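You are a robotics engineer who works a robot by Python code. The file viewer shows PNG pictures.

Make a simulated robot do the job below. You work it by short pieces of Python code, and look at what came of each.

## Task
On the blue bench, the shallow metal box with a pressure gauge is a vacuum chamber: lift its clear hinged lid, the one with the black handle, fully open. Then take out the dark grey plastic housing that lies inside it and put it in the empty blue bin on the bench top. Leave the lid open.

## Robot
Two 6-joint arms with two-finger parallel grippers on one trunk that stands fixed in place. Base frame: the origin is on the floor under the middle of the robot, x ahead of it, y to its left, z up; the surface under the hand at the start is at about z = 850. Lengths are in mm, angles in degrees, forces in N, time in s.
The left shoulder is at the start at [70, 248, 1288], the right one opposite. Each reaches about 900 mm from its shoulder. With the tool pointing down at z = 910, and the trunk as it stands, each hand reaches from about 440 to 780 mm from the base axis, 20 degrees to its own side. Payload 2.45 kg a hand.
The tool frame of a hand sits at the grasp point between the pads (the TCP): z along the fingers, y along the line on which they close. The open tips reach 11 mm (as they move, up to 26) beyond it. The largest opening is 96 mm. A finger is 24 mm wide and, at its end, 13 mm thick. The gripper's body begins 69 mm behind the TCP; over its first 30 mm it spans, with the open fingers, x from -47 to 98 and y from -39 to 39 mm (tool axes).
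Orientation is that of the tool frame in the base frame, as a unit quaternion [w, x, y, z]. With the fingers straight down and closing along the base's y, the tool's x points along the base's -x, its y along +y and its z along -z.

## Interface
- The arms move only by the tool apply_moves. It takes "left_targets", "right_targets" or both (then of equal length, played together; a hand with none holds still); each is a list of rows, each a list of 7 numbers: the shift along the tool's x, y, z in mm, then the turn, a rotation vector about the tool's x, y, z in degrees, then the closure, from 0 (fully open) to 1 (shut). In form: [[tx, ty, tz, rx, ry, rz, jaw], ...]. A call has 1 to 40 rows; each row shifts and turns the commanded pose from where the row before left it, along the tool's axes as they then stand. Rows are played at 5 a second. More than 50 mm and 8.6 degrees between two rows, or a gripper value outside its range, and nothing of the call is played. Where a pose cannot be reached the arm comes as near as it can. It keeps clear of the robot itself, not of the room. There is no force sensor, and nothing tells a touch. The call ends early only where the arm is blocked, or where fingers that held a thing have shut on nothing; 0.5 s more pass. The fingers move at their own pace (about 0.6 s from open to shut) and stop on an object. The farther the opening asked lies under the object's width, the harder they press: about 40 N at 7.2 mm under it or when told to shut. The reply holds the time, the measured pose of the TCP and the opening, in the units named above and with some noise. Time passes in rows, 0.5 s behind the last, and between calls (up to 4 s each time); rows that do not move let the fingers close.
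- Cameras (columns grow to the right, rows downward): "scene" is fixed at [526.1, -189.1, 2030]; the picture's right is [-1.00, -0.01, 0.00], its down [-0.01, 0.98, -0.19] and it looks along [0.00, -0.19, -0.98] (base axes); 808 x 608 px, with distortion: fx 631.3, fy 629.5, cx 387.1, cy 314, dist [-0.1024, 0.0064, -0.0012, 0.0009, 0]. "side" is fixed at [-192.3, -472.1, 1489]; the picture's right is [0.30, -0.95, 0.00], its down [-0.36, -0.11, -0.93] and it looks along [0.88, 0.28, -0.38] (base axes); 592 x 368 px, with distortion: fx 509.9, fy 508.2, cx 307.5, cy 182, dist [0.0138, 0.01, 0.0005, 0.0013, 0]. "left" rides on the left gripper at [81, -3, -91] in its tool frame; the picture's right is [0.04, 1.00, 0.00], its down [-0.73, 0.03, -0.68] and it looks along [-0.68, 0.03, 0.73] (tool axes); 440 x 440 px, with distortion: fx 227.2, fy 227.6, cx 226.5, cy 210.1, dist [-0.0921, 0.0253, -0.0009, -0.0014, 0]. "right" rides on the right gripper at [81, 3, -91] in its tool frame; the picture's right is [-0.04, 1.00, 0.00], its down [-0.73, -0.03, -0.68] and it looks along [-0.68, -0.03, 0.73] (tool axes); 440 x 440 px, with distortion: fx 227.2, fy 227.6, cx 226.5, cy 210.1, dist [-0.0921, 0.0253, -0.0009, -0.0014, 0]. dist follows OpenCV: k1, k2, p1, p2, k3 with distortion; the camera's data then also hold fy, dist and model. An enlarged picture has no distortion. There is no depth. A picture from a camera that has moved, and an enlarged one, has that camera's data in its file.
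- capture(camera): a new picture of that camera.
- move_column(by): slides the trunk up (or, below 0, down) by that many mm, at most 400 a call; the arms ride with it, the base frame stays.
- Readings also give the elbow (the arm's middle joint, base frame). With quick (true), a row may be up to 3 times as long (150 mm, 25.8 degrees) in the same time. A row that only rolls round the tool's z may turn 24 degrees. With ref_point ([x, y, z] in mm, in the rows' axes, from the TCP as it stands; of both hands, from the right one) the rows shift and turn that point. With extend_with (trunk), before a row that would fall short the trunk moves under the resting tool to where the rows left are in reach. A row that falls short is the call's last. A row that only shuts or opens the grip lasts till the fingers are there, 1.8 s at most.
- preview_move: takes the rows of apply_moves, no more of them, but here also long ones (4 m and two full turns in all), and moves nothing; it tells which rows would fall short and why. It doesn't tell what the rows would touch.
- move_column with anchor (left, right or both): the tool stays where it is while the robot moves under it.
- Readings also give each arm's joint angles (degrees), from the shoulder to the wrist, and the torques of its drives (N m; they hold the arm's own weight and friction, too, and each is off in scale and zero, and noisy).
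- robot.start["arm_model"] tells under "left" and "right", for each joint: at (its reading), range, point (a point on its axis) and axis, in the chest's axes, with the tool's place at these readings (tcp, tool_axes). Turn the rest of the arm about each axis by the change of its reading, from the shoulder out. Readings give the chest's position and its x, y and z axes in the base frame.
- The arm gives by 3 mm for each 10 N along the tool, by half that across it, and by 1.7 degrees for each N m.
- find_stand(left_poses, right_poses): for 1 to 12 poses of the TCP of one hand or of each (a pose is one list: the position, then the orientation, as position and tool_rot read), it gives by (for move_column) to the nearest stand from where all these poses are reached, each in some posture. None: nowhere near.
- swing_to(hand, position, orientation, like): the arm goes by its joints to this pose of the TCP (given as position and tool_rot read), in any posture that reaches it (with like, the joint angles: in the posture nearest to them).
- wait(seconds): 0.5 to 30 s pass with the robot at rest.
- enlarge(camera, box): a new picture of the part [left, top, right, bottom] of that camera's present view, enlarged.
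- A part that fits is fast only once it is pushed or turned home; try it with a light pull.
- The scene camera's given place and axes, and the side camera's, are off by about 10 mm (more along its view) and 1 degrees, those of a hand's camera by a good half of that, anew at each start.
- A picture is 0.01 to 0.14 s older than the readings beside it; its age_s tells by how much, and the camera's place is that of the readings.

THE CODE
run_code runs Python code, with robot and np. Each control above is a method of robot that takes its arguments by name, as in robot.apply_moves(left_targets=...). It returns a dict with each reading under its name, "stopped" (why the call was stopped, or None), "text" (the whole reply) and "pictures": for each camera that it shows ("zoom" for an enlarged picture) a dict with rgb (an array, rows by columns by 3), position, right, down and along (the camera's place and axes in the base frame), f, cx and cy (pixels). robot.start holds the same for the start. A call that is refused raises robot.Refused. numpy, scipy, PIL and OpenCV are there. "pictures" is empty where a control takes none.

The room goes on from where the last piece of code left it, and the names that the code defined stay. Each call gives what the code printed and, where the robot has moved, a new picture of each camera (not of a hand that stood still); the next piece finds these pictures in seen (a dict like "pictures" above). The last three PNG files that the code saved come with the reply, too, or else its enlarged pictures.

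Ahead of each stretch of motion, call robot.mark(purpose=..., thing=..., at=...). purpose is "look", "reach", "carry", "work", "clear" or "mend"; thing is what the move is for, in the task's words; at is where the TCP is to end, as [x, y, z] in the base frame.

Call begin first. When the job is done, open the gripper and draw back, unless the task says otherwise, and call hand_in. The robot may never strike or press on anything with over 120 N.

Request:
begin()

```text
The code runs in /workdir/runs/start0.
clock: 0.0
left_position: [563.7, 246.6, 1247.2]
left_tool_rot: [-0.001, 0.001, 1.0, 0.001]
left_finger_gap: 95.9
left_joint angles: [150.5, 0.1, 0.0, 93.7, 0.0, -56.7, 0.0]
left_joint torques: [19.21, -0.42, -1.04, -7.28, -0.08, 0.07, -0.23]
left_elbow: [284.3, 250.3, 1601.3]
right_position: [446.4, -467.6, 1249.8]
right_tool_rot: [-0.001, 0.0, 1.0, 0.0]
right_finger_gap: 95.9
right_joint angles: [170.2, 43.3, 0.0, 106.6, -46.7, -68.4, 12.1]
right_joint torques: [11.06, -11.64, -1.83, -4.08, -0.06, 0.17, -0.04]
right_elbow: [144.1, -505.3, 1551.8]
trunk travel left (down, up): [-773.0, 67.0]
chest position: [3.9, -3.3, 1287.3]
chest axes: [[1.0, 0.0, -0.0032], [0.0, 1.0, 0.0012], [0.0032, -0.0012, 1.0]]
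at 0 s; pictures: scene, right, left, side
```

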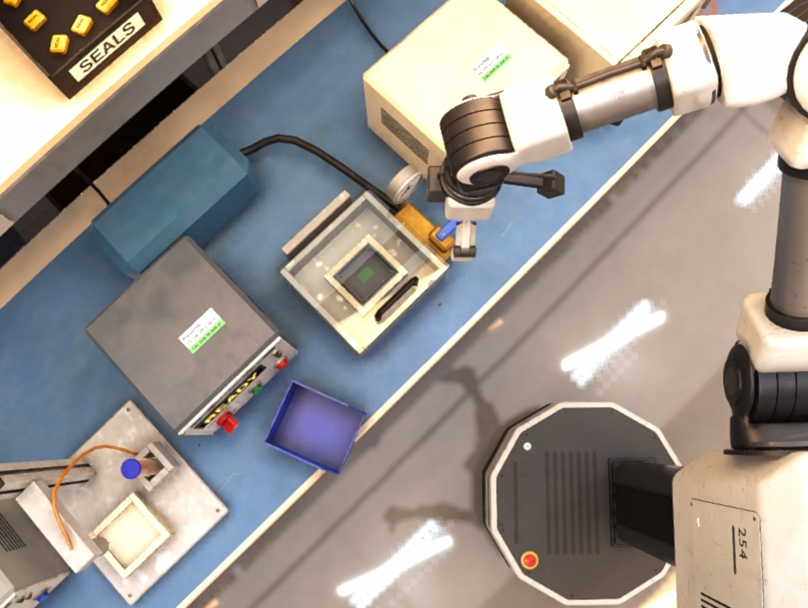

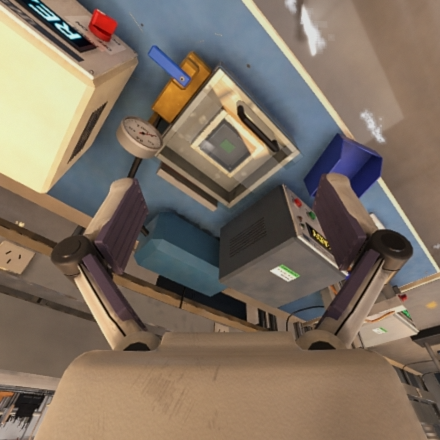

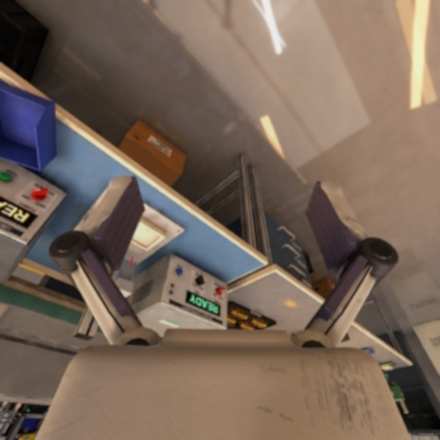

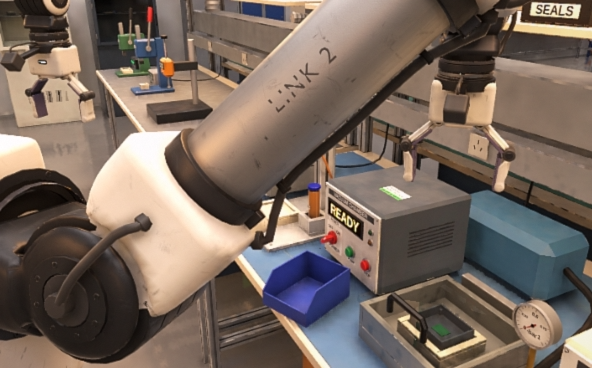

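```python
import numpy as np, cv2
from PIL import Image
print(robot.start.keys())
for k,v in robot.start['pictures'].items():
    print(k, {a:(b if a!='rgb' else b.shape) for a,b in v.items()})
print(robot.start['arm_model'])
z1=robot.enlarge(camera='scene',box=[270,160,470,360])
z2=robot.enlarge(camera='side',box=[345,250,575,368])
z3=robot.enlarge(camera='right',box=[110,30,310,230])
for z in (z1,z2,z3):
    print({a:(b if a!='rgb' else b.shape) for a,b in z['pictures']['zoom'].items()})
```

```text
dict_keys(['stopped', 'text', 'clock', 'left_position', 'left_tool_rot', 'left_finger_gap', 'left_joint angles', 'left_joint torques', 'left_elbow', 'right_position', 'right_tool_rot', 'right_finger_gap', 'right_joint angles', 'right_joint torques', 'right_elbow', 'trunk travel left (down, up)', 'chest position', 'chest axes', 'pictures', 'arm_model'])
scene {'position': array([ 526.1, -189.1, 2030. ]), 'right': array([-0.9999, -0.0117,  0.    ]), 'down': array([-0.0115,  0.9809, -0.1943]), 'along': array([ 0.0023, -0.1943, -0.9809]), 'f': 631.3, 'cx': 387.1, 'cy': 314.0, 'fy': 629.5, 'dist': array([-0.1024,  0.0064, -0.0012,  0.0009,  0.    ]), 'model': 'radial', 'age_s': 0.022, 'rgb': (608, 808, 3)}
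right {'position': array([ 365.7, -464.4, 1341.4]), 'right': array([ 3.970e-02,  9.992e-01, -5.000e-04]), 'down': array([ 0.7347, -0.0288,  0.6779]), 'along': array([ 0.6773, -0.0272, -0.7353]), 'f': 227.2, 'cx': 226.5, 'cy': 210.1, 'fy': 227.6, 'dist': array([-0.0921,  0.0253, -0.0009, -0.0014,  0.    ]), 'model': 'radial', 'age_s': 0.014, 'rgb': (440, 440, 3)}
left {'position': array([ 482.8,  244.7, 1338. ]), 'right': array([-0.0402,  0.9992,  0.0016]), 'down': array([0.7342, 0.0285, 0.6784]), 'along': array([ 0.6777,  0.0285, -0.7347]), 'f': 227.2, 'cx': 226.5, 'cy': 210.1, 'fy': 227.6, 'dist': array([-0.0921,  0.0253, -0.0009, -0.0014,  0.    ]), 'model': 'radial', 'age_s': 0.041, 'rgb': (440, 440, 3)}
side {'position': array([-192.3, -472.1, 1489. ]), 'right': array([ 0.3048, -0.9524,  0.    ]), 'down': array([-0.3579, -0.1146, -0.9267]), 'along': array([ 0.8826,  0.2825, -0.3758]), 'f': 509.9, 'cx': 307.5, 'cy': 182.0, 'fy': 508.2, 'dist': array([0.0138, 0.01  , 0.0005, 0.0013, 0.    ]), 'model': 'radial', 'age_s': 0.016, 'rgb': (368, 592, 3)}
{'left': {'at': [150.55, 0.05, 0.0, 93.75, -0.03, -56.67, -0.01], 'range': [[-66.0, 170.0], [-23.0, 147.0], [0.0, 0.0], [2.0, 144.0], [-164.0, 164.0], [-115.0, 115.0], [-172.0, 172.0]], 'point': [[65.8, 177.5, 0.2], [65.8, 249.8, 0.2], [121.0, 250.0, 98.5], [276.6, 250.5, 312.8], [377.0, 250.5, 284.5], [554.4, 250.3, 169.2], [554.7, 250.3, 114.2]], 'axis': [[0.0, -1.0, 0.0012], [-0.8723, 0.0006, 0.4889], [0.0, 0.0, 0.0], [-0.0004, 1.0, -0.002], [-0.8385, 0.0007, 0.5449], [0.0001, -1.0, 0.0015], [-0.0055, 0.0015, 1.0]], 'slides': [False, False, False, False, False, False, False], 'tcp': [555.6, 250.0, -37.4], 'tool_axes': [[-1.0, 0.0, -0.0055], [0.0, 1.0, -0.0015], [0.0055, -0.0015, -1.0]]}, 'right': {'at': [170.24, 43.35, 0.0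, 106.57, -46.73, -68.42, 12.15], 'range': [[-66.0, 170.0], [-23.0, 147.0], [0.0, 0.0], [2.0, 144.0], [-164.0, 164.0], [-115.0, 115.0], [-172.0, 172.0]], 'point': [[65.8, -174.4, 0.7], [65.8, -246.7, 0.8], [79.5, -324.0, 81.7], [141.8, -504.3, 265.4], [244.8, -505.2, 249.0], [437.5, -463.9, 171.9], [437.8, -464.0, 116.9]], 'axis': [[0.0, -1.0, 0.0012], [0.9861, -0.0002, -0.1663], [0.0, 0.0, 0.0], [0.1141, 0.728, 0.676], [0.9107, 0.1953, -0.3641], [0.2109, -0.9775, 0.0032], [0.0046, -0.0023, -1.0]], 'slides': [False, False, False, False, False, False, False], 'tcp': [438.5, -464.4, -34.7], 'tool_axes': [[-1.0, -0.0005, -0.0046], [-0.0004, 1.0, -0.0023], [0.0046, -0.0023, -1.0]]}}
{'position': array([ 526.1, -189.1, 2030. ]), 'right': array([-0.9999, -0.0117,  0.    ]), 'down': array([-0.0115,  0.9809, -0.1943]), 'along': array([ 0.0023, -0.1943, -0.9809]), 'f': 1901.5, 'cx': 456.3, 'cy': 469.3, 'age_s': 0.022, 'rgb': (609, 808, 3)}
{'position': array([-192.3, -472.1, 1489. ]), 'right': array([ 0.3048, -0.9524,  0.    ]), 'down': array([-0.3579, -0.1146, -0.9267]), 'along': array([ 0.8826,  0.2825, -0.3758]), 'f': 1322.0, 'cx': -96.8, 'cy': -131.0, 'age_s': 0.016, 'rgb': (373, 592, 3)}
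{'position': array([ 365.7, -464.4, 1341.4]), 'right': array([ 3.970e-02,  9.992e-01, -5.000e-04]), 'down': array([ 0.7347, -0.0288,  0.6779]), 'along': array([ 0.6773, -0.0272, -0.7353]), 'f': 468.8, 'cx': 256.1, 'cy': 396.9, 'age_s': 0.014, 'rgb': (440, 440, 3)}
at 0 s; pictures: 002_zoom.png, 003_zoom.png, 004_zoom.png
```

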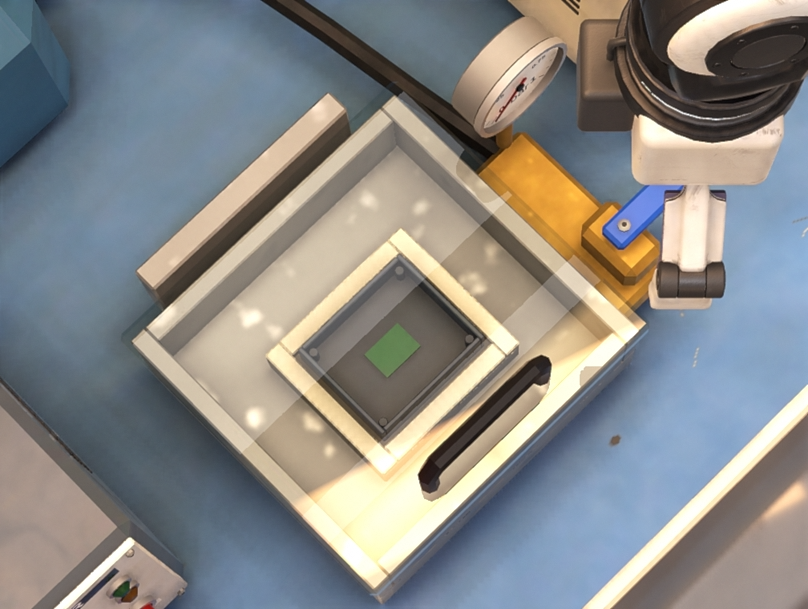

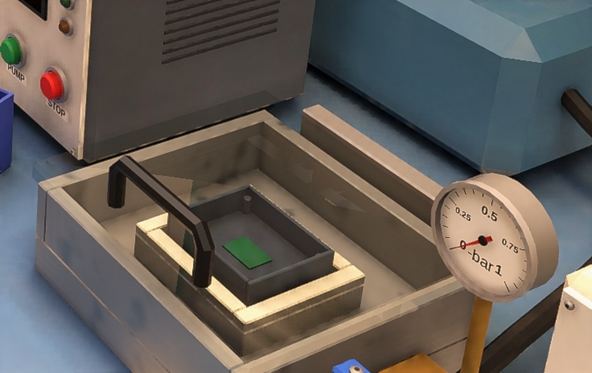

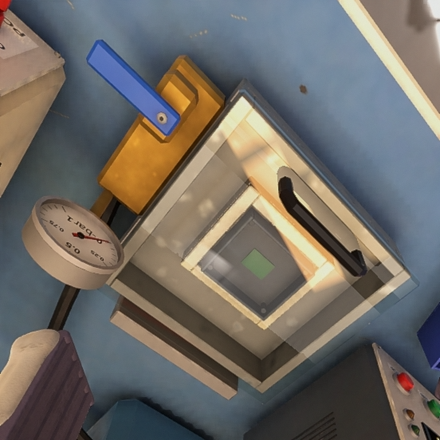

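```python
Z={'s1':z1['pictures']['zoom'],'d1':z2['pictures']['zoom'],'r1':z3['pictures']['zoom']}
def ray(c,u,v):
    f=c['f'];fy=c.get('fy',f)
    if 'dist' in c:
        K=np.array([[f,0,c['cx']],[0,fy,c['cy']],[0,0,1.]])
        x,y=cv2.undistortPointsIter(np.array([[[u,v]]],float),K,np.array(c['dist']),None,None,(3,50,1e-9))[0,0]
    else: x=(u-c['cx'])/f;y=(v-c['cy'])/fy
    d=x*np.array(c['right'])+y*np.array(c['down'])+np.array(c['along'])
    return np.array(c['position']),d/np.linalg.norm(d)
def onz(c,u,v,z):
    p,d=ray(c,u,v);return p+d*(z-p[2])/d[2]
def tri(obs):
    A=np.zeros((3,3));b=np.zeros(3);rs=[]
    for c,u,v in obs:
        p,d=ray(c,u,v);M=np.eye(3)-np.outer(d,d);A+=M;b+=M@p;rs.append((M,p))
    X=np.linalg.solve(A,b)
    return X,[round(float(np.linalg.norm(M@(X-p))),1) for M,p in rs]
def proj(c,X):
    X=np.atleast_2d(X)-c['position']
    q=np.stack([X@c['right'],X@c['down'],X@c['along']],1)
    f=c['f'];fy=c.get('fy',f)
    K=np.array([[f,0,c['cx']],[0,fy,c['cy']],[0,0,1.]])
    return cv2.projectPoints(q.astype(float),np.zeros(3),np.zeros(3),K,np.array(c.get('dist',np.zeros(5)),float))[0][:,0]
np.set_printoptions(precision=1,suppress=True)
Z['s2']=robot.enlarge(camera='scene',box=[310,220,445,330])['pictures']['zoom']
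Z['d2']=robot.enlarge(camera='side',box=[380,285,490,360])['pictures']['zoom']
Z['r2']=robot.enlarge(camera='right',box=[150,60,305,215])['pictures']['zoom']
def save(c,name,k=2):
    im=Image.fromarray(c['rgb']);im=im.resize((int(im.width*k),int(im.height*k)),Image.LANCZOS);im.save(name)
save(Z['s2'],'a.png',1.5);save(Z['d2'],'b.png',2);save(Z['r2'],'c.png',2.5)
```

```text
at 0 s; pictures: a.png, b.png, c.png
```

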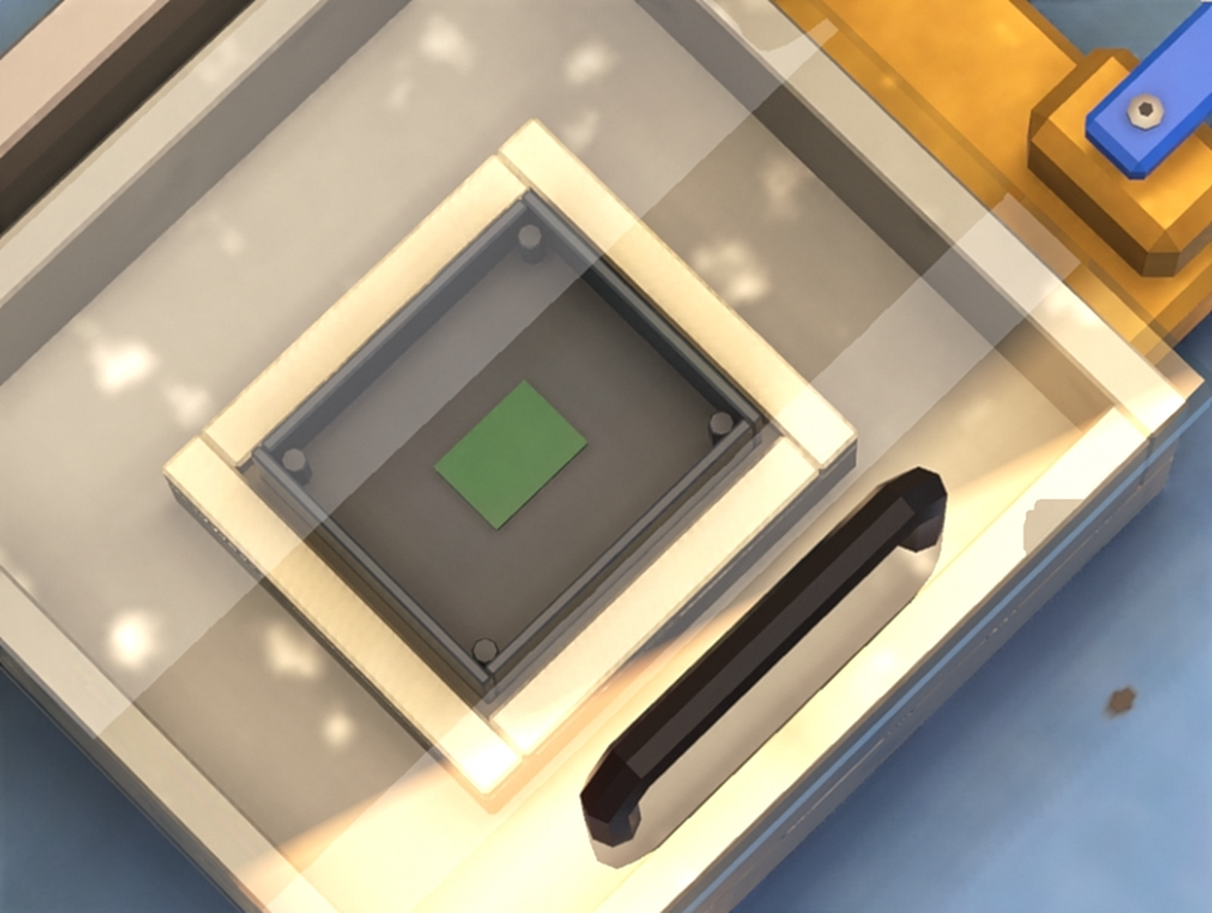

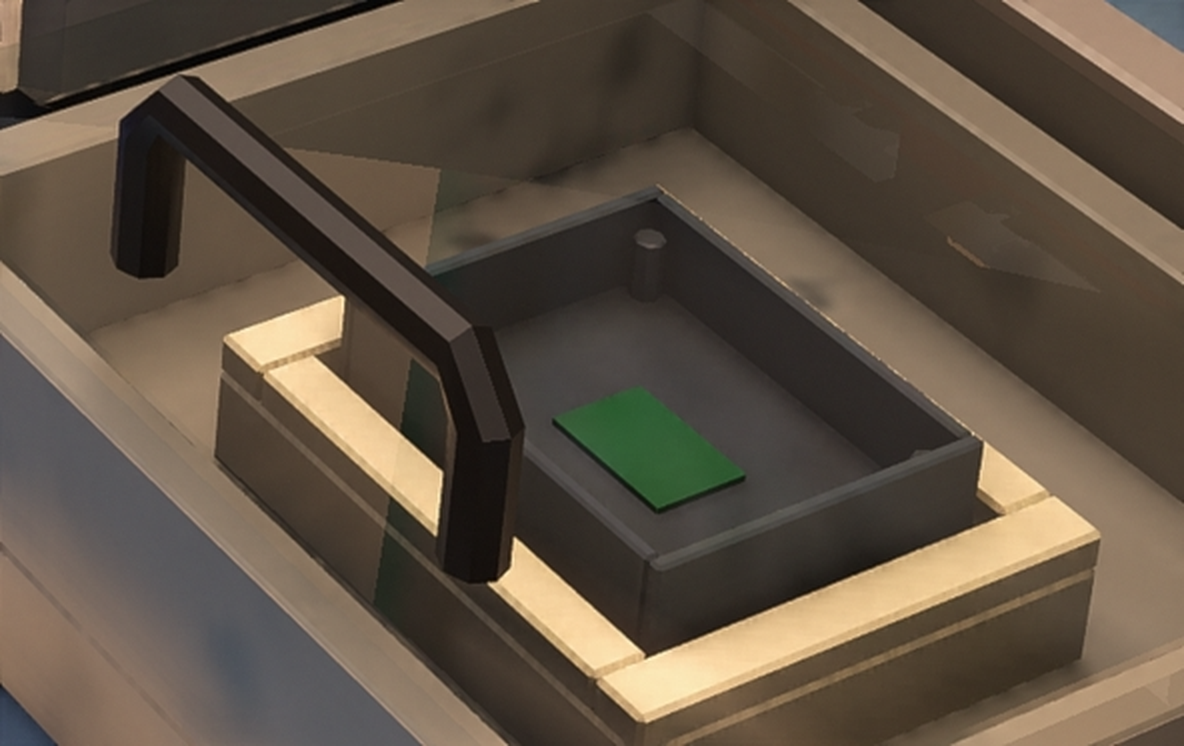

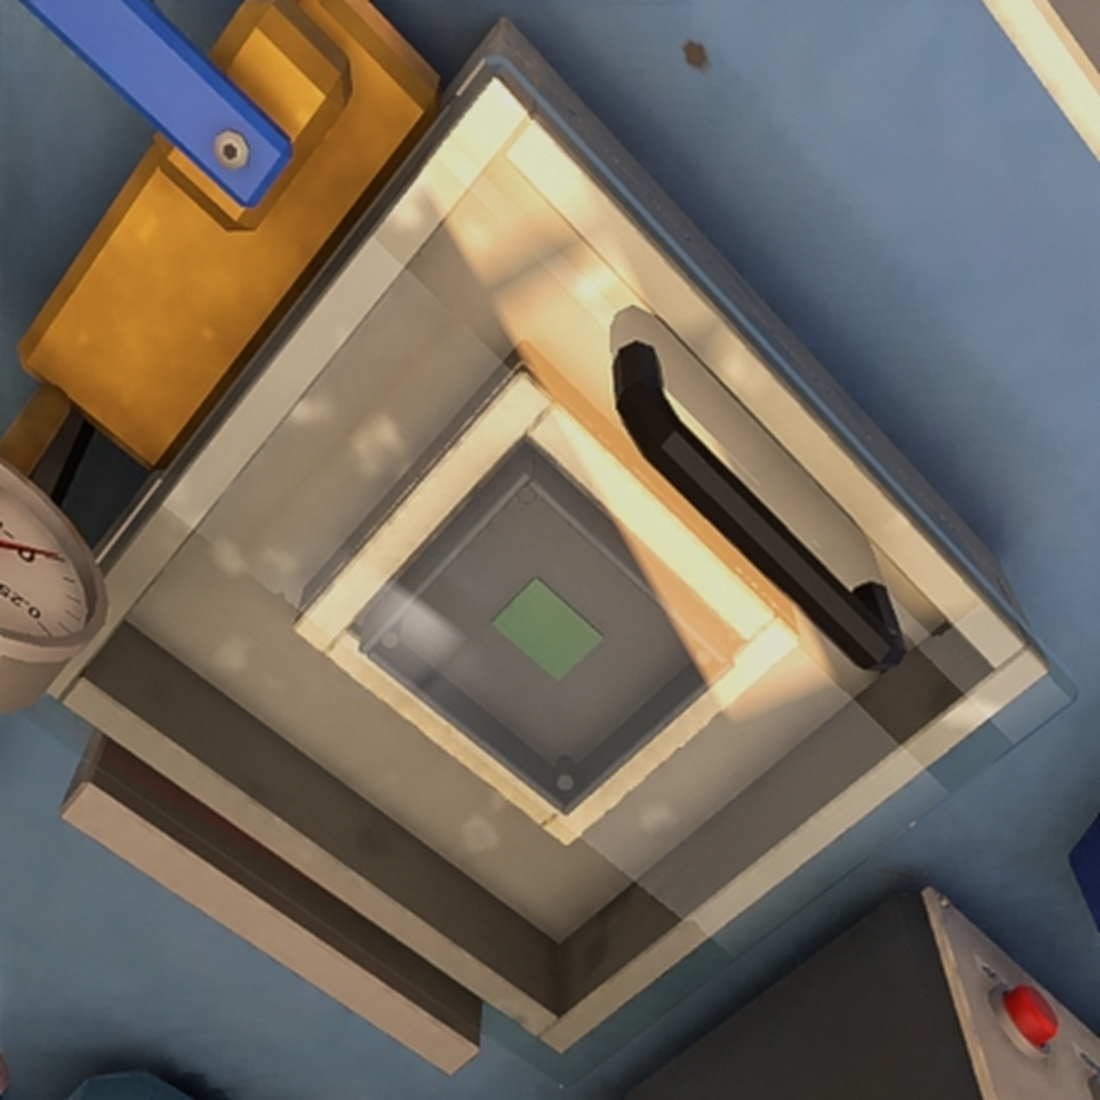

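```python
def S(n,u,v,k=1): return (Z[n],(u+.5)/k-.5,(v+.5)/k-.5)
s2=lambda u,v:S('s2',u,v,1.5); d2=lambda u,v:S('d2',u,v,2); r2=lambda u,v:S('r2',u,v,2.5)
s1=lambda u,v:S('s1',u,v); d1=lambda u,v:S('d1',u,v); r1=lambda u,v:S('r1',u,v)
P={
'pcbBR':[s2(524,380),d2(745,477),r2(493,623)],
'pcbFR':[s2(587,441),d2(660,507),r2(537,576)],
'pcbFL':[s2(498,529),d2(552,421),r2(602,635)],
'pcbBL':[s2(435,467),d2(641,388),r2(558,681)],
'screw':[s2(1146,110),d1(356,370),r2(230,150)],
'postBL':[s2(294,460),d2(649,238),r2(565,782)],
'hBL':[s2(253,452),d2(659,186),r2(567,815)],
'hBR':[s2(527,193),d2(982,440),r2(357,650)],
'hFR':[s2(760,421),d2(655,566),r2(527,472)],
'nestBR':[s2(534,118),d2(1100,537),r2(296,630)],
'nestFR':[s2(857,438),d2(642,722),r2(526,370)],
'nestFL':[s2(489,795),d2(223,340),r2(799,637)],
'rimBL':[s1(132,341),d1(265,110),r2(562,1052)],
'rimFL':[s1(377,592),d1(38,185),r2(1048,668)],
'rimBR':[s1(395,96),r2(47,692)],
'rimFR':[s1(645,323),r2(497,78)],
'hingeL_back':[s1(137,272),d1(318,104),r2(451,1074)],
'hingeL_front':[s1(154,291),d1(302,109),r2(478,1047)],
'hingeR_back':[s1(329,93),r2(62,815)],
'hingeR_front':[s1(346,110),r2(85,782)],
'spot':[s2(1121,701),r2(695,53)],
'handleTopL':[s2(628,768),d2(172,87),r2(872,652)],
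'handleTopR':[s2(905,507),d2(460,335),r2(670,443)],
'handleFootL':[s2(612,825),d2(145,262),r2(868,604)],
'handleFootR':[s2(917,528),d2(475,562),r2(635,362)],
'floorBL':[s1(174,358),d2(693,128),r2(558,943)],
}
for k,o in P.items(): print(k,*tri(o))
Z['s3']=robot.enlarge(camera='scene',box=[245,360,405,490])['pictures']['zoom']
Z['d3']=robot.enlarge(camera='side',box=[245,230,400,335])['pictures']['zoom']
Z['r3']=robot.enlarge(camera='right',box=[270,110,400,240])['pictures']['zoom']
save(Z['s3'],'a.png',1);save(Z['d3'],'b.png',2);save(Z['r3'],'c.png',2)
```

```text
pcbBR [ 567.8 -490.5  922.8] [7.5, 6.6, 7.4]
pcbFR [ 553.7 -477.   923.6] [7.2, 6.3, 7.2]
pcbFL [ 572.7 -457.7  922.8] [6.7, 6.7, 6.8]
pcbBL [ 586.8 -471.4  923.1] [6.7, 6.5, 7.1]
screw [ 436.2 -540.1  958.8] [10.1, 6.3, 8.7]
postBL [ 616.1 -469.9  934. ] [6.3, 6.4, 6.1]
hBL [ 624.4 -470.1  939.8] [6.3, 6.2, 6.1]
hBR [ 567.1 -528.2  939.4] [7.4, 6.3, 6.4]
hFR [ 516.7 -477.5  940.1] [7.4, 6.5, 7.5]
nestBR [ 566.8 -548.7  925. ] [8.7, 6.5, 7.8]
nestFR [ 495.8 -477.8  925.6] [7.7, 6.0, 8.2]
nestFL [ 573.7 -399.4  925.7] [5.4, 6.4, 6.9]
rimBL [ 721.7 -474.1  941.9] [5.5, 5.7, 4.9]
rimFL [ 577.1 -329.3  940.6] [4.6, 6.2, 7.9]
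rimBR [ 566.7 -613.   973.7] [8.5, 8.5]
rimFR [ 424.3 -475.4 1008.3] [0.4, 0.4]
hingeL_back [ 718.  -511.8  956.3] [5.8, 5.6, 4.4]
hingeL_front [ 707.5 -501.   955.5] [5.3, 5.4, 3.5]
hingeR_back [ 606.1 -617.4  971.6] [6.5, 6.5]
hingeR_front [ 595.7 -607.7  971.1] [5.9, 5.9]
spot [ 435.4 -430.1  916. ] [2.1, 2.1]
handleTopL [ 542.4 -391.6  997.1] [5.0, 6.5, 5.8]
handleTopR [ 488.  -444.2  999.2] [7.2, 6.6, 7.7]
handleFootL [ 547.1 -387.4  958.7] [5.3, 6.3, 7.6]
handleFootR [ 483.9 -450.   959.4] [7.0, 6.1, 7.6]
floorBL [ 703.7 -474.6  901.1] [5.6, 6.4, 6.3]
at 0 s; pictures: a.png, b.png, c.png
```

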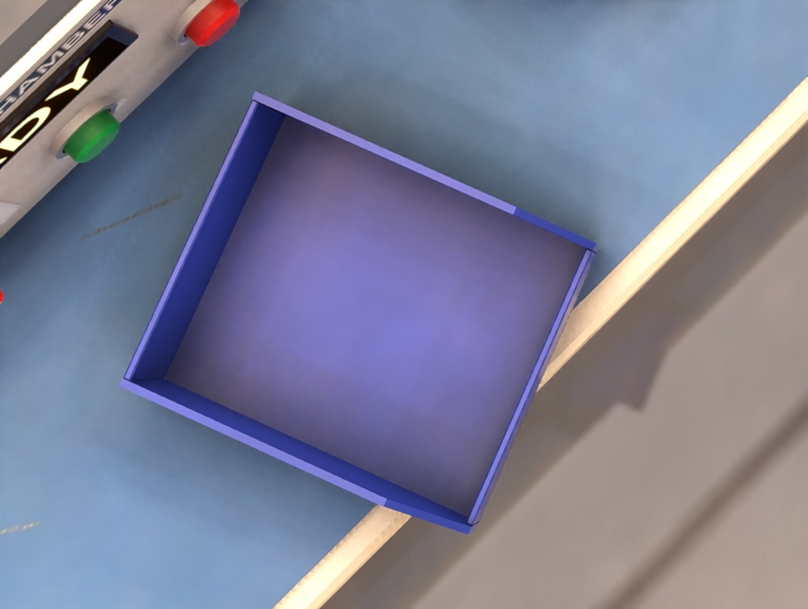

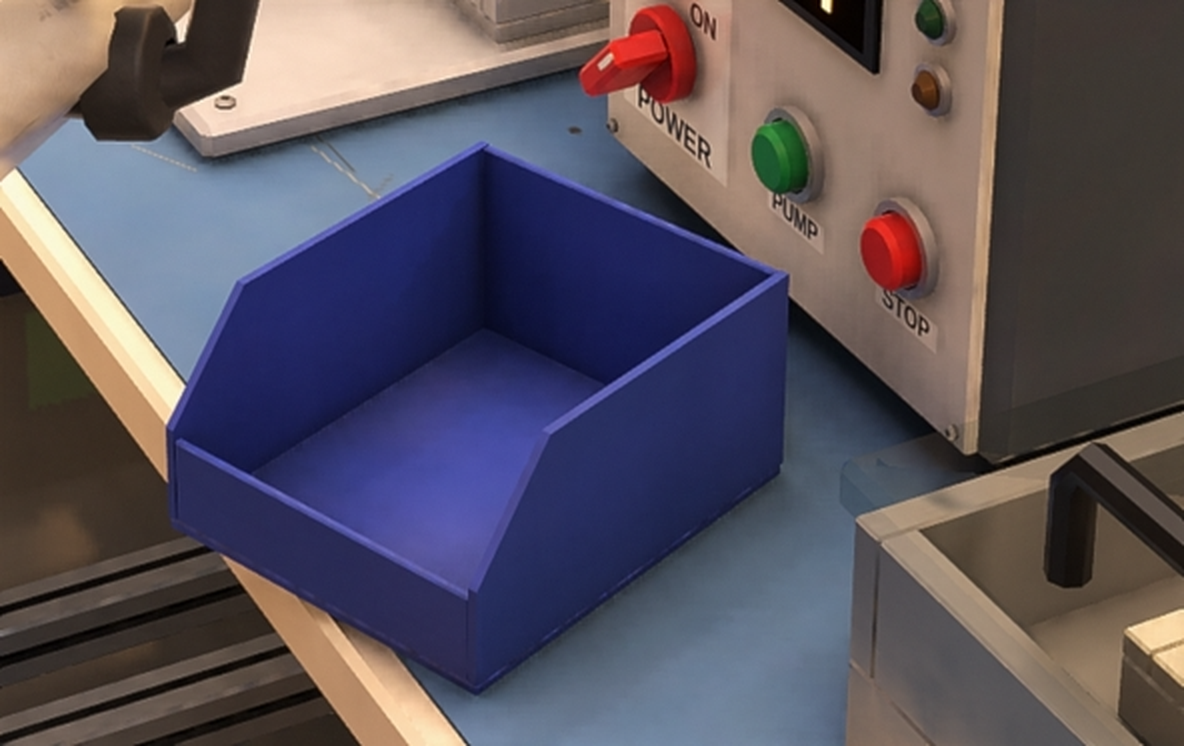

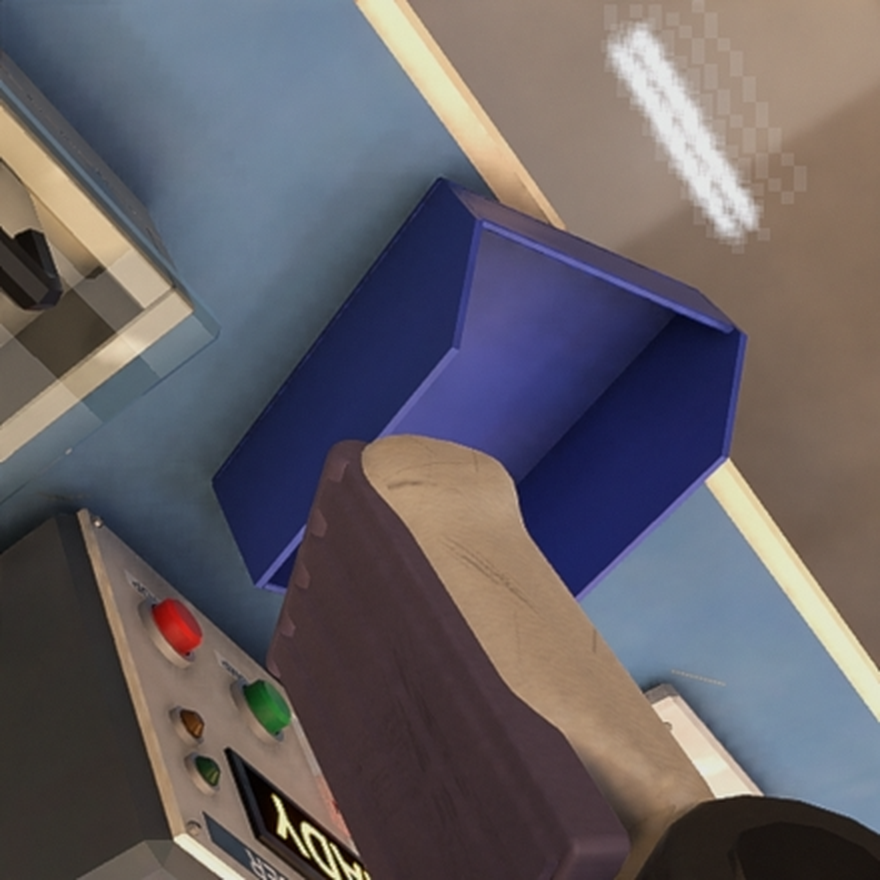

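```python
Z['d4']=robot.enlarge(camera='side',box=[385,95,535,200])['pictures']['zoom']
Z['d5']=robot.enlarge(camera='side',box=[0,45,130,130])['pictures']['zoom']
Z['l1']=robot.enlarge(camera='left',box=[0,70,200,270])['pictures']['zoom']
save(Z['d4'],'a.png',2);save(Z['d5'],'b.png',2);save(Z['l1'],'c.png',2)
```

```text
at 0 s; pictures: a.png, b.png, c.png
```

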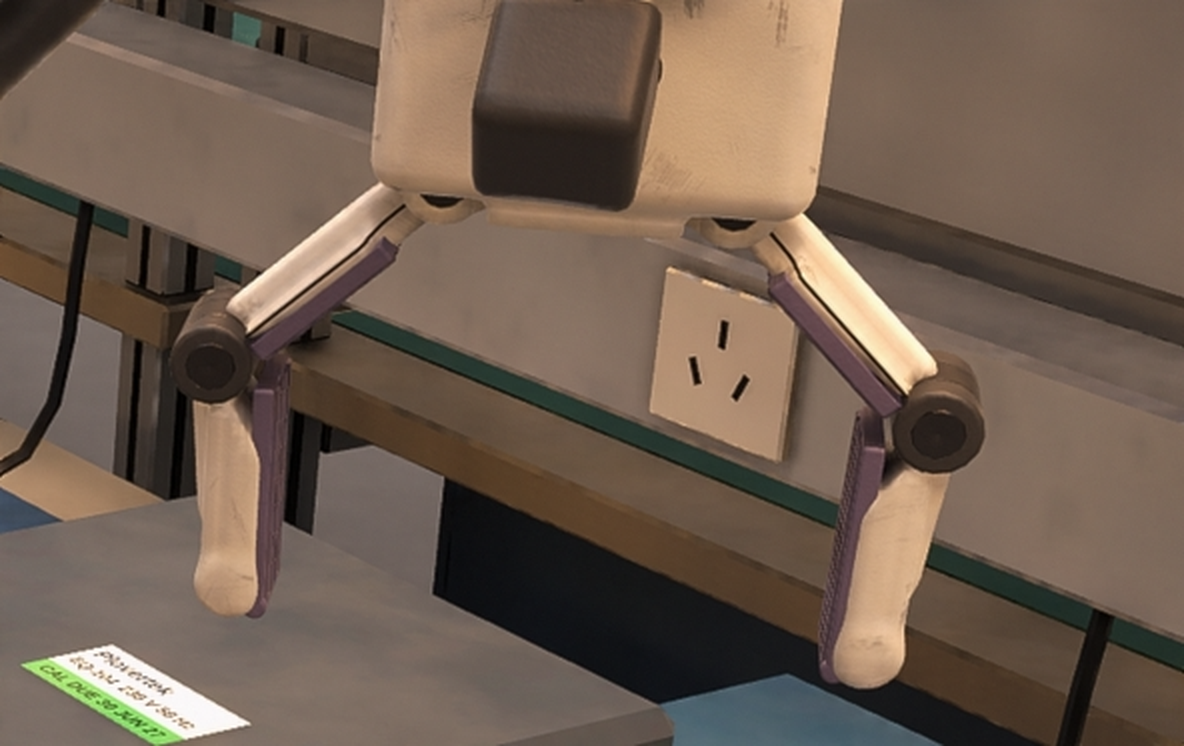

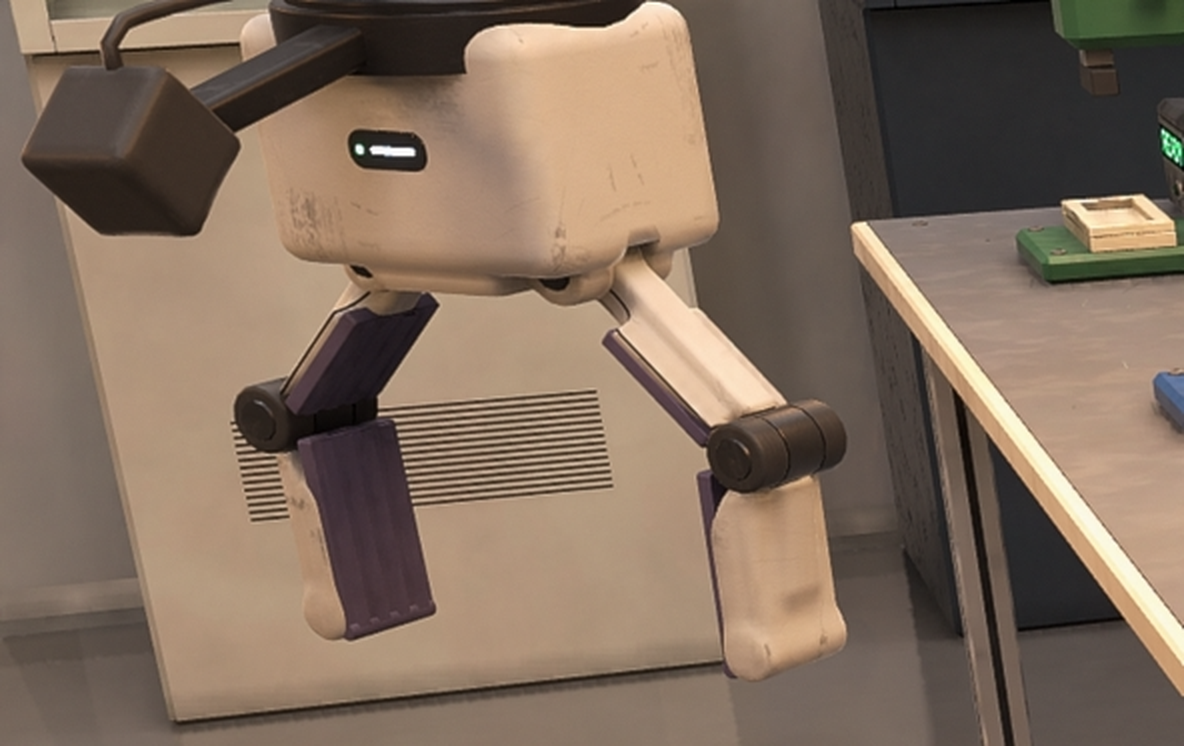

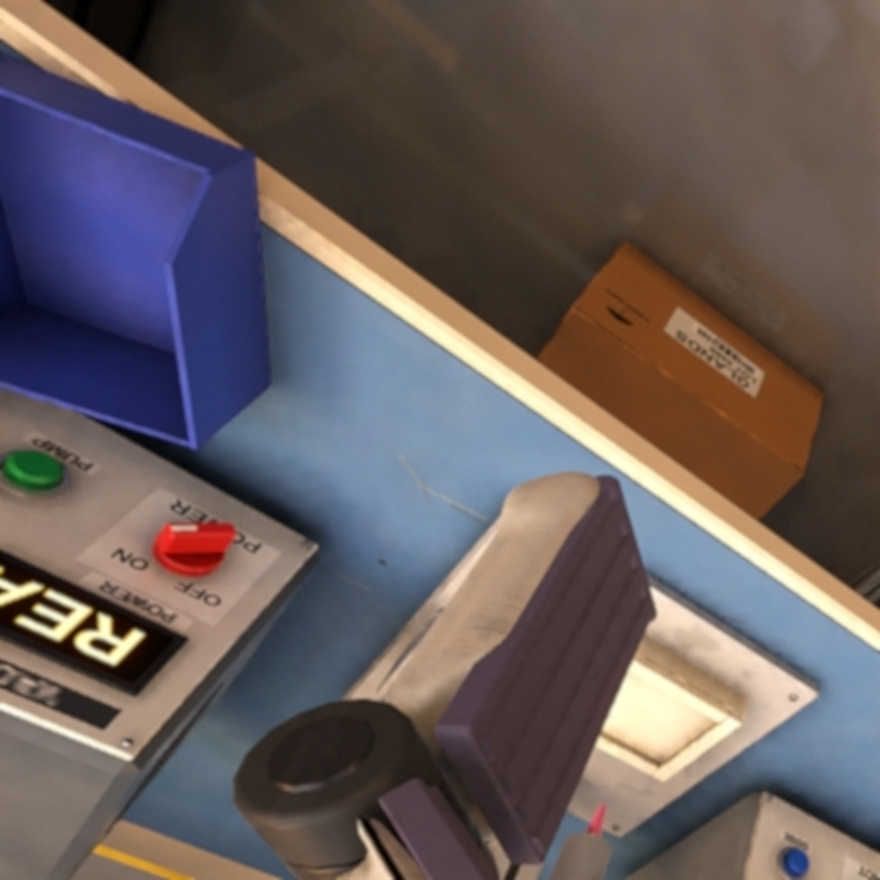

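```python
from scipy.optimize import least_squares
from scipy.spatial.transform import Rotation as Rot
def Rq(q): return Rot.from_quat([q[1],q[2],q[3],q[0]]).as_matrix()
for n in Z: Z[n]['cam']=n[0]
s3=lambda u,v:S('s3',u,v); d3=lambda u,v:S('d3',u,v,2); r3=lambda u,v:S('r3',u,v,2)
d4=lambda u,v:S('d4',u,v,2); d5=lambda u,v:S('d5',u,v,2); l1=lambda u,v:S('l1',u,v,2)
Z['r0']=dict(robot.start['pictures']['right'],cam='r');Z['l0']=dict(robot.start['pictures']['left'],cam='l')
Z['s0']=dict(robot.start['pictures']['scene'],cam='s');Z['d0']=dict(robot.start['pictures']['side'],cam='d')
P.update({
'binBR':[s3(255,93),d3(788,274),r3(256,586)],
'binBL':[s3(121,385),d3(484,143),l1(195,446)],
'binKR':[s3(516,207),d3(551,432),r3(456,347)],
'binKL':[s3(384,505),d3(238,280),r3(728,459),l1(172,264)],
'binFR':[s3(596,245),d3(477,594),r3(480,220)],
'binFL':[s3(470,532),d3(167,431),r3(746,335),l1(211,172)],
'binFRb':[d3(477,694),r3(441,178)],
'binBRb':[d3(781,472),r3(213,481)],
'binFLb':[d3(172,526),l1(254,152)],
'binBLin':[s3(164,378),d3(485,329)],
'green':[s3(95,139),d3(771,160),r3(270,702),l1(34,466)],
'red':[s3(216,23),d3(882,254),r3(180,624)],
'dot':[d3(574,130),l1(382,562)],
'scrA':[d3(613,125),l1(305,545)],
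'scrB':[d3(950,432),r3(98,523)],
})
st=robot.start
TR=lambda p:np.array(st['right_position'])+Rq(st['right_tool_rot'])@np.array(p,float)
TL=lambda p:np.array(st['left_position'])+Rq(st['left_tool_rot'])@np.array(p,float)
KN=[(d4(260,617),TR([11,48,11])),(d4(826,682),TR([11,-48,11])),
(d5(350,639),TL([11,48,11])),(d5(436,613),TL([-11,48,11])),(d5(727,678),TL([11,-48,11])),
(r3(340,442),TR([11,48,11])),(r3(268,668),TR([-11,48,11])),(l1(612,478),TL([11,-48,11])),(l1(655,612),TL([-11,-48,11])),
(S('r0',136,179),TR([11,-48,11])),(S('l0',318,182),TL([11,48,11]))]
LEVEL=[['pcbBR','pcbFR','pcbFL','pcbBL'],['hBL','hBR','hFR'],['nestBR','nestFR','nestFL'],['rimBL','rimFL','rimBR','rimFR'],
['hingeL_back','hingeL_front','hingeR_back','hingeR_front'],['binBR','binBL','binKR','binKL'],['binFR','binFL'],['spot','dot','binFRb','binBRb','binFLb']]
cams='sdrl'
def corr(c,D):
    d=D[c['cam']];R=np.stack([c['right'],c['down'],c['along']],1);R2=R@Rot.from_rotvec(np.radians(d[3:])).as_matrix()
    o=dict(c);o['position']=c['position']+R@d[:3];o['right'],o['down'],o['along']=R2.T;return o
def BA():
    names=list(P);X0=np.array([tri(P[k])[0] for k in names])
    def nrm(o):
        c=o[0];d=ray(*o)[1];R=np.stack([c['right'],c['down'],c['along']],1);return c['cam'],np.array(c['position']),R,np.linalg.solve(R,d)
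    OB=[(i,nrm(o)) for i,k in enumerate(names) for o in P[k]];KO=[(X,nrm(o)) for o,X in KN]
    sg={'s':.0006,'d':.0008,'r':.0016,'l':.002}
    def res(x):
        D={c:x[6*i:6*i+6] for i,c in enumerate(cams)};X=x[24:].reshape(-1,3);r=[]
        RD={c:Rot.from_rotvec(np.radians(D[c][3:])).as_matrix() for c in cams}
        for c in cams:
            s=1 if c in 'sd' else .55
            r+=list(D[c]/(np.array([6,6,10,.6,.6,.6])*s))
        def e(Xp,o):
            c,p,R,d=o;q=RD[c].T@(R.T@(Xp-p)-D[c][:3]);n=np.linalg.norm(q);return q/n-d/np.linalg.norm(d),n
        for i,o in OB: r+=list(e(X[i],o)[0]/sg[o[0]])
        for Xp,o in KO:
            a,n=e(Xp,o);r+=list(a*n/1.2)
        for L in LEVEL:
            zz=np.array([X[names.index(k),2] for k in L]);r+=list((zz-zz.mean())/.7)
        r.append((X[names.index('spot'),2]-850)/8)
        return np.array(r)
    s=least_squares(res,np.r_[np.zeros(24),X0.ravel()],loss='soft_l1',f_scale=2)
    D={c:s.x[6*i:6*i+6] for i,c in enumerate(cams)};X=dict(zip(names,s.x[24:].reshape(-1,3)))
    return D,X,s
D,X,s=BA()
print(s.cost)
for c in D: print(c,[round(float(a),2) for a in D[c]])
for k in X: print(k,X[k],tri([(corr(c,D),u,v) for c,u,v in P[k]])[1])
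for o,Xp in KN:
    p,d=ray(corr(o[0],D),*o[1:]);w=Xp-p;print(o[0]['cam'],w-d*(w@d))
```

```text
58.796933893343216
s [0.98, -0.47, 10.06, -0.59, -1.2, 0.45]
d [2.53, 2.76, 1.45, 0.07, 0.12, 0.03]
r [-0.68, -1.1, 7.03, -0.06, -0.14, -0.49]
l [-1.04, -1.68, 3.97, 0.04, -0.29, 0.06]
pcbBR [ 588.1 -491.5  899.7] [0.4, 0.1, 0.4]
pcbFR [ 573.9 -477.6  899.9] [0.4, 0.2, 0.6]
pcbFL [ 593.3 -457.8  899.7] [0.2, 0.4, 0.4]
pcbBL [ 607.8 -471.9  899.8] [0.1, 0.1, 0.2]
screw [ 452.  -541.9  937.8] [0.4, 0.4, 0.4]
postBL [ 637.8 -470.4  911.4] [0.1, 0.2, 0.2]
hBL [ 646.2 -470.6  917.5] [0.2, 0.3, 0.5]
hBR [ 587.  -530.1  917.3] [0.5, 0.4, 0.8]
hFR [ 535.5 -478.1  917.4] [0.2, 0.2, 0.4]
nestBR [ 586.8 -551.4  902.4] [0.4, 0.2, 0.5]
nestFR [ 514.  -478.2  902.4] [0.3, 0.5, 0.5]
nestFL [ 594.4 -397.7  902.5] [0.2, 0.4, 0.5]
rimBL [ 745.4 -474.7  921.5] [0.1, 0.5, 0.5]
rimFL [ 596.5 -325.7  920.8] [1.0, 0.1, 0.8]
rimBR [ 592.4 -626.8  922.4] [1.9, 1.9]
rimFR [ 441.1 -483.5  922.4] [0.8, 0.8]
hingeL_back [ 741.7 -513.5  935.5] [0.4, 0.2, 0.2]
hingeL_front [ 730.7 -502.3  935.2] [0.8, 0.7, 1.2]
hingeR_back [ 629.5 -625.6  935.4] [0.0, 0.0]
hingeR_front [ 618.7 -615.3  935.2] [0.4, 0.4]
spot [ 452.5 -430.6  846. ] [0.4, 0.4]
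handleTopL [ 561.2 -389.7  976.9] [0.4, 1.3, 1.5]
handleTopR [ 505.2 -443.6  978.9] [0.3, 0.1, 0.3]
handleFootL [ 566.5 -385.2  937.1] [0.5, 0.3, 0.4]
handleFootR [ 501.5 -449.7  937.6] [0.5, 0.4, 0.7]
floorBL [ 728.1 -475.3  877.8] [0.6, 0.6, 0.9]
binBR [ 717.7 -279.3  915.8] [0.0, 0.1, 0.1]
binBL [ 764.4 -169.7  915.7] [0.4, 0.5, 0.5]
binKR [ 616.7 -236.3  916.2] [0.6, 0.2, 0.7]
binKL [ 664.2 -126.2  916. ] [0.4, 0.3, 0.1, 0.3]
binFR [ 588.5 -223.7  880.5] [0.1, 0.6, 0.6]
binFL [ 635.1 -114.5  880.4] [0.2, 0.4, 0.4, 0.3]
binFRb [ 589.3 -223.7  846.1] [0.1, 0.1]
binBRb [ 717.8 -279.1  846.1] [0.4, 0.4]
binFLb [ 635.9 -114.4  846.2] [0.2, 0.2]
binBLin [ 761.9 -171.1  848.8] [0.2, 0.2]
green [ 778.  -260.8  917.7] [0.5, 0.9, 0.4, 0.1]
red [ 733.4 -305.4  918.3] [0.5, 1.0, 0.6]
dot [ 900.2 -160.5  845.9] [0.1, 0.1]
scrA [ 867.3 -184.2  869.5] [0.3, 0.3]
scrB [ 722.3 -329.5  867.5] [0.2, 0.2]
d [ 0.3 -1.1  0.6]
d [0.4 1.2 0.8]
d [ 0.8 -0.9 -0.4]
d [-0.5  0.3 -0.6]
d [-0.3  0.4  0.2]
r [ 0.5 -0.7  0. ]
r [-1.3  0.1 -1.1]
l [ 0.2  0.6 -0.1]
l [-0.7 -0.2 -0.5]
r [-0.   0.  -0.1]
l [ 0.5 -0.3  0.2]
at 0 s; pictures: none, as the robot has not moved
```

```python
O=np.mean([X[k] for k in ['pcbBR','pcbFR','pcbFL','pcbBL']],0);O[2]=0
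for a,b in [('hingeL_back','hingeR_back'),('hBL','hBR'),('nestFL','nestFR'),('rimBL','rimBR'),('rimFL','rimFR'),('handleFootL','handleFootR'),('rimBL','rimFL'),('nestBR','nestFR'),('hBR','hFR'),('binBL','binBR'),('binBR','binFR')]:
    d=X[a]-X[b];print(a,b,np.degrees(np.arctan2(d[1],d[0])).round(1),np.linalg.norm(d[:2]).round(1))
th=np.radians(-45.0);U=np.array([np.cos(th),np.sin(th),0]);W=np.array([-np.sin(th),np.cos(th),0]);EZ=np.array([0,0,1.])
C=np.stack([U,W,EZ],1)
loc=lambda p:C.T@(np.array(p)-O); wor=lambda *q:O+C@np.array(q,float)
print(O)
for k in X: print(k,loc(X[k]))
def zoom(n,cam,box):
    Z[n]=robot.enlarge(camera=cam,box=box)['pictures']['zoom'];Z[n]['cam']=n[0];return Z[n]
zoom('d6','side',[440,255,520,305]);zoom('s4','scene',[270,175,400,290]);zoom('r4','right',[145,145,245,225])
def savec(c,name,k=2):
    im=cv2.resize(c['rgb'],None,fx=k,fy=k,interpolation=cv2.INTER_CUBIC);lab=cv2.cvtColor(im,cv2.COLOR_RGB2LAB)
    lab[...,0]=cv2.createCLAHE(3,(6,6)).apply(lab[...,0]);Image.fromarray(cv2.cvtColor(lab,cv2.COLOR_LAB2RGB)).save(name)
savec(Z['d6'],'a.png',2);savec(Z['s4'],'b.png',1.5);savec(Z['r4'],'c.png',2.5)
```

```text
hingeL_back hingeR_back 45.0 158.5
hBL hBR 45.1 84.0
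nestFL nestFR 45.0 113.8
rimBL rimBR 44.8 215.8
rimFL rimFR 45.4 221.4
handleFootL handleFootR 44.7 91.5
rimBL rimFL -45.0 210.6
nestBR nestFR -45.2 103.2
hBR hFR -45.3 73.2
binBL binBR 67.0 119.2
binBR binFR -23.3 140.7
[ 590.8 -474.7    0. ]
pcbBR [ 10.  -13.8 899.7]
pcbFR [ -9.9 -14.  899.9]
pcbFL [-10.2  13.8 899.7]
pcbBL [ 10.1  14.  899.8]
screw [ -50.6 -145.7  937.8]
postBL [ 30.2  36.3 911.4]
hBL [ 36.3  42.1 917.5]
hBR [ 36.5 -41.9 917.3]
hFR [-36.7 -41.5 917.4]
nestBR [ 51.4 -57.  902.4]
nestFR [-51.8 -56.8 902.4]
nestFL [-51.9  57.  902.5]
rimBL [109.3 109.3 921.5]
rimFL [-101.3  109.4  920.8]
rimBR [ 108.7 -106.4  922.4]
rimFR [ -99.6 -112.   922.4]
hingeL_back [134.1  79.3 935.5]
hingeL_front [118.5  79.5 935.2]
hingeR_back [134.  -79.3 935.4]
hingeR_front [119.1 -79.7 935.2]
spot [-129.   -66.6  846. ]
handleTopL [-81.   39.3 976.9]
handleTopR [-82.5 -38.6 978.9]
handleFootL [-80.4  46.1 937.1]
handleFootR [-80.9 -45.4 937.6]
floorBL [ 97.5  96.6 877.8]
binBR [-48.4 227.9 915.8]
binBL [-93.  338.4 915.7]
binKR [-150.2  186.9  916.2]
binKL [-194.6  298.3  916. ]
binFR [-179.1  175.8  880.5]
binFL [-223.4  286.1  880.4]
binFRb [-178.5  176.4  846.1]
binBRb [-48.5 228.1 846.1]
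binFLb [-222.9  286.7  846.2]
binBLin [-93.7 335.7 848.8]
green [-18.9 283.6 917.7]
red [-18.9 220.6 918.3]
dot [ -3.3 441.  845.9]
scrA [ -9.9 400.9 869.5]
scrB [ -9.6 195.7 867.5]
at 0 s; pictures: a.png, b.png, c.png
```

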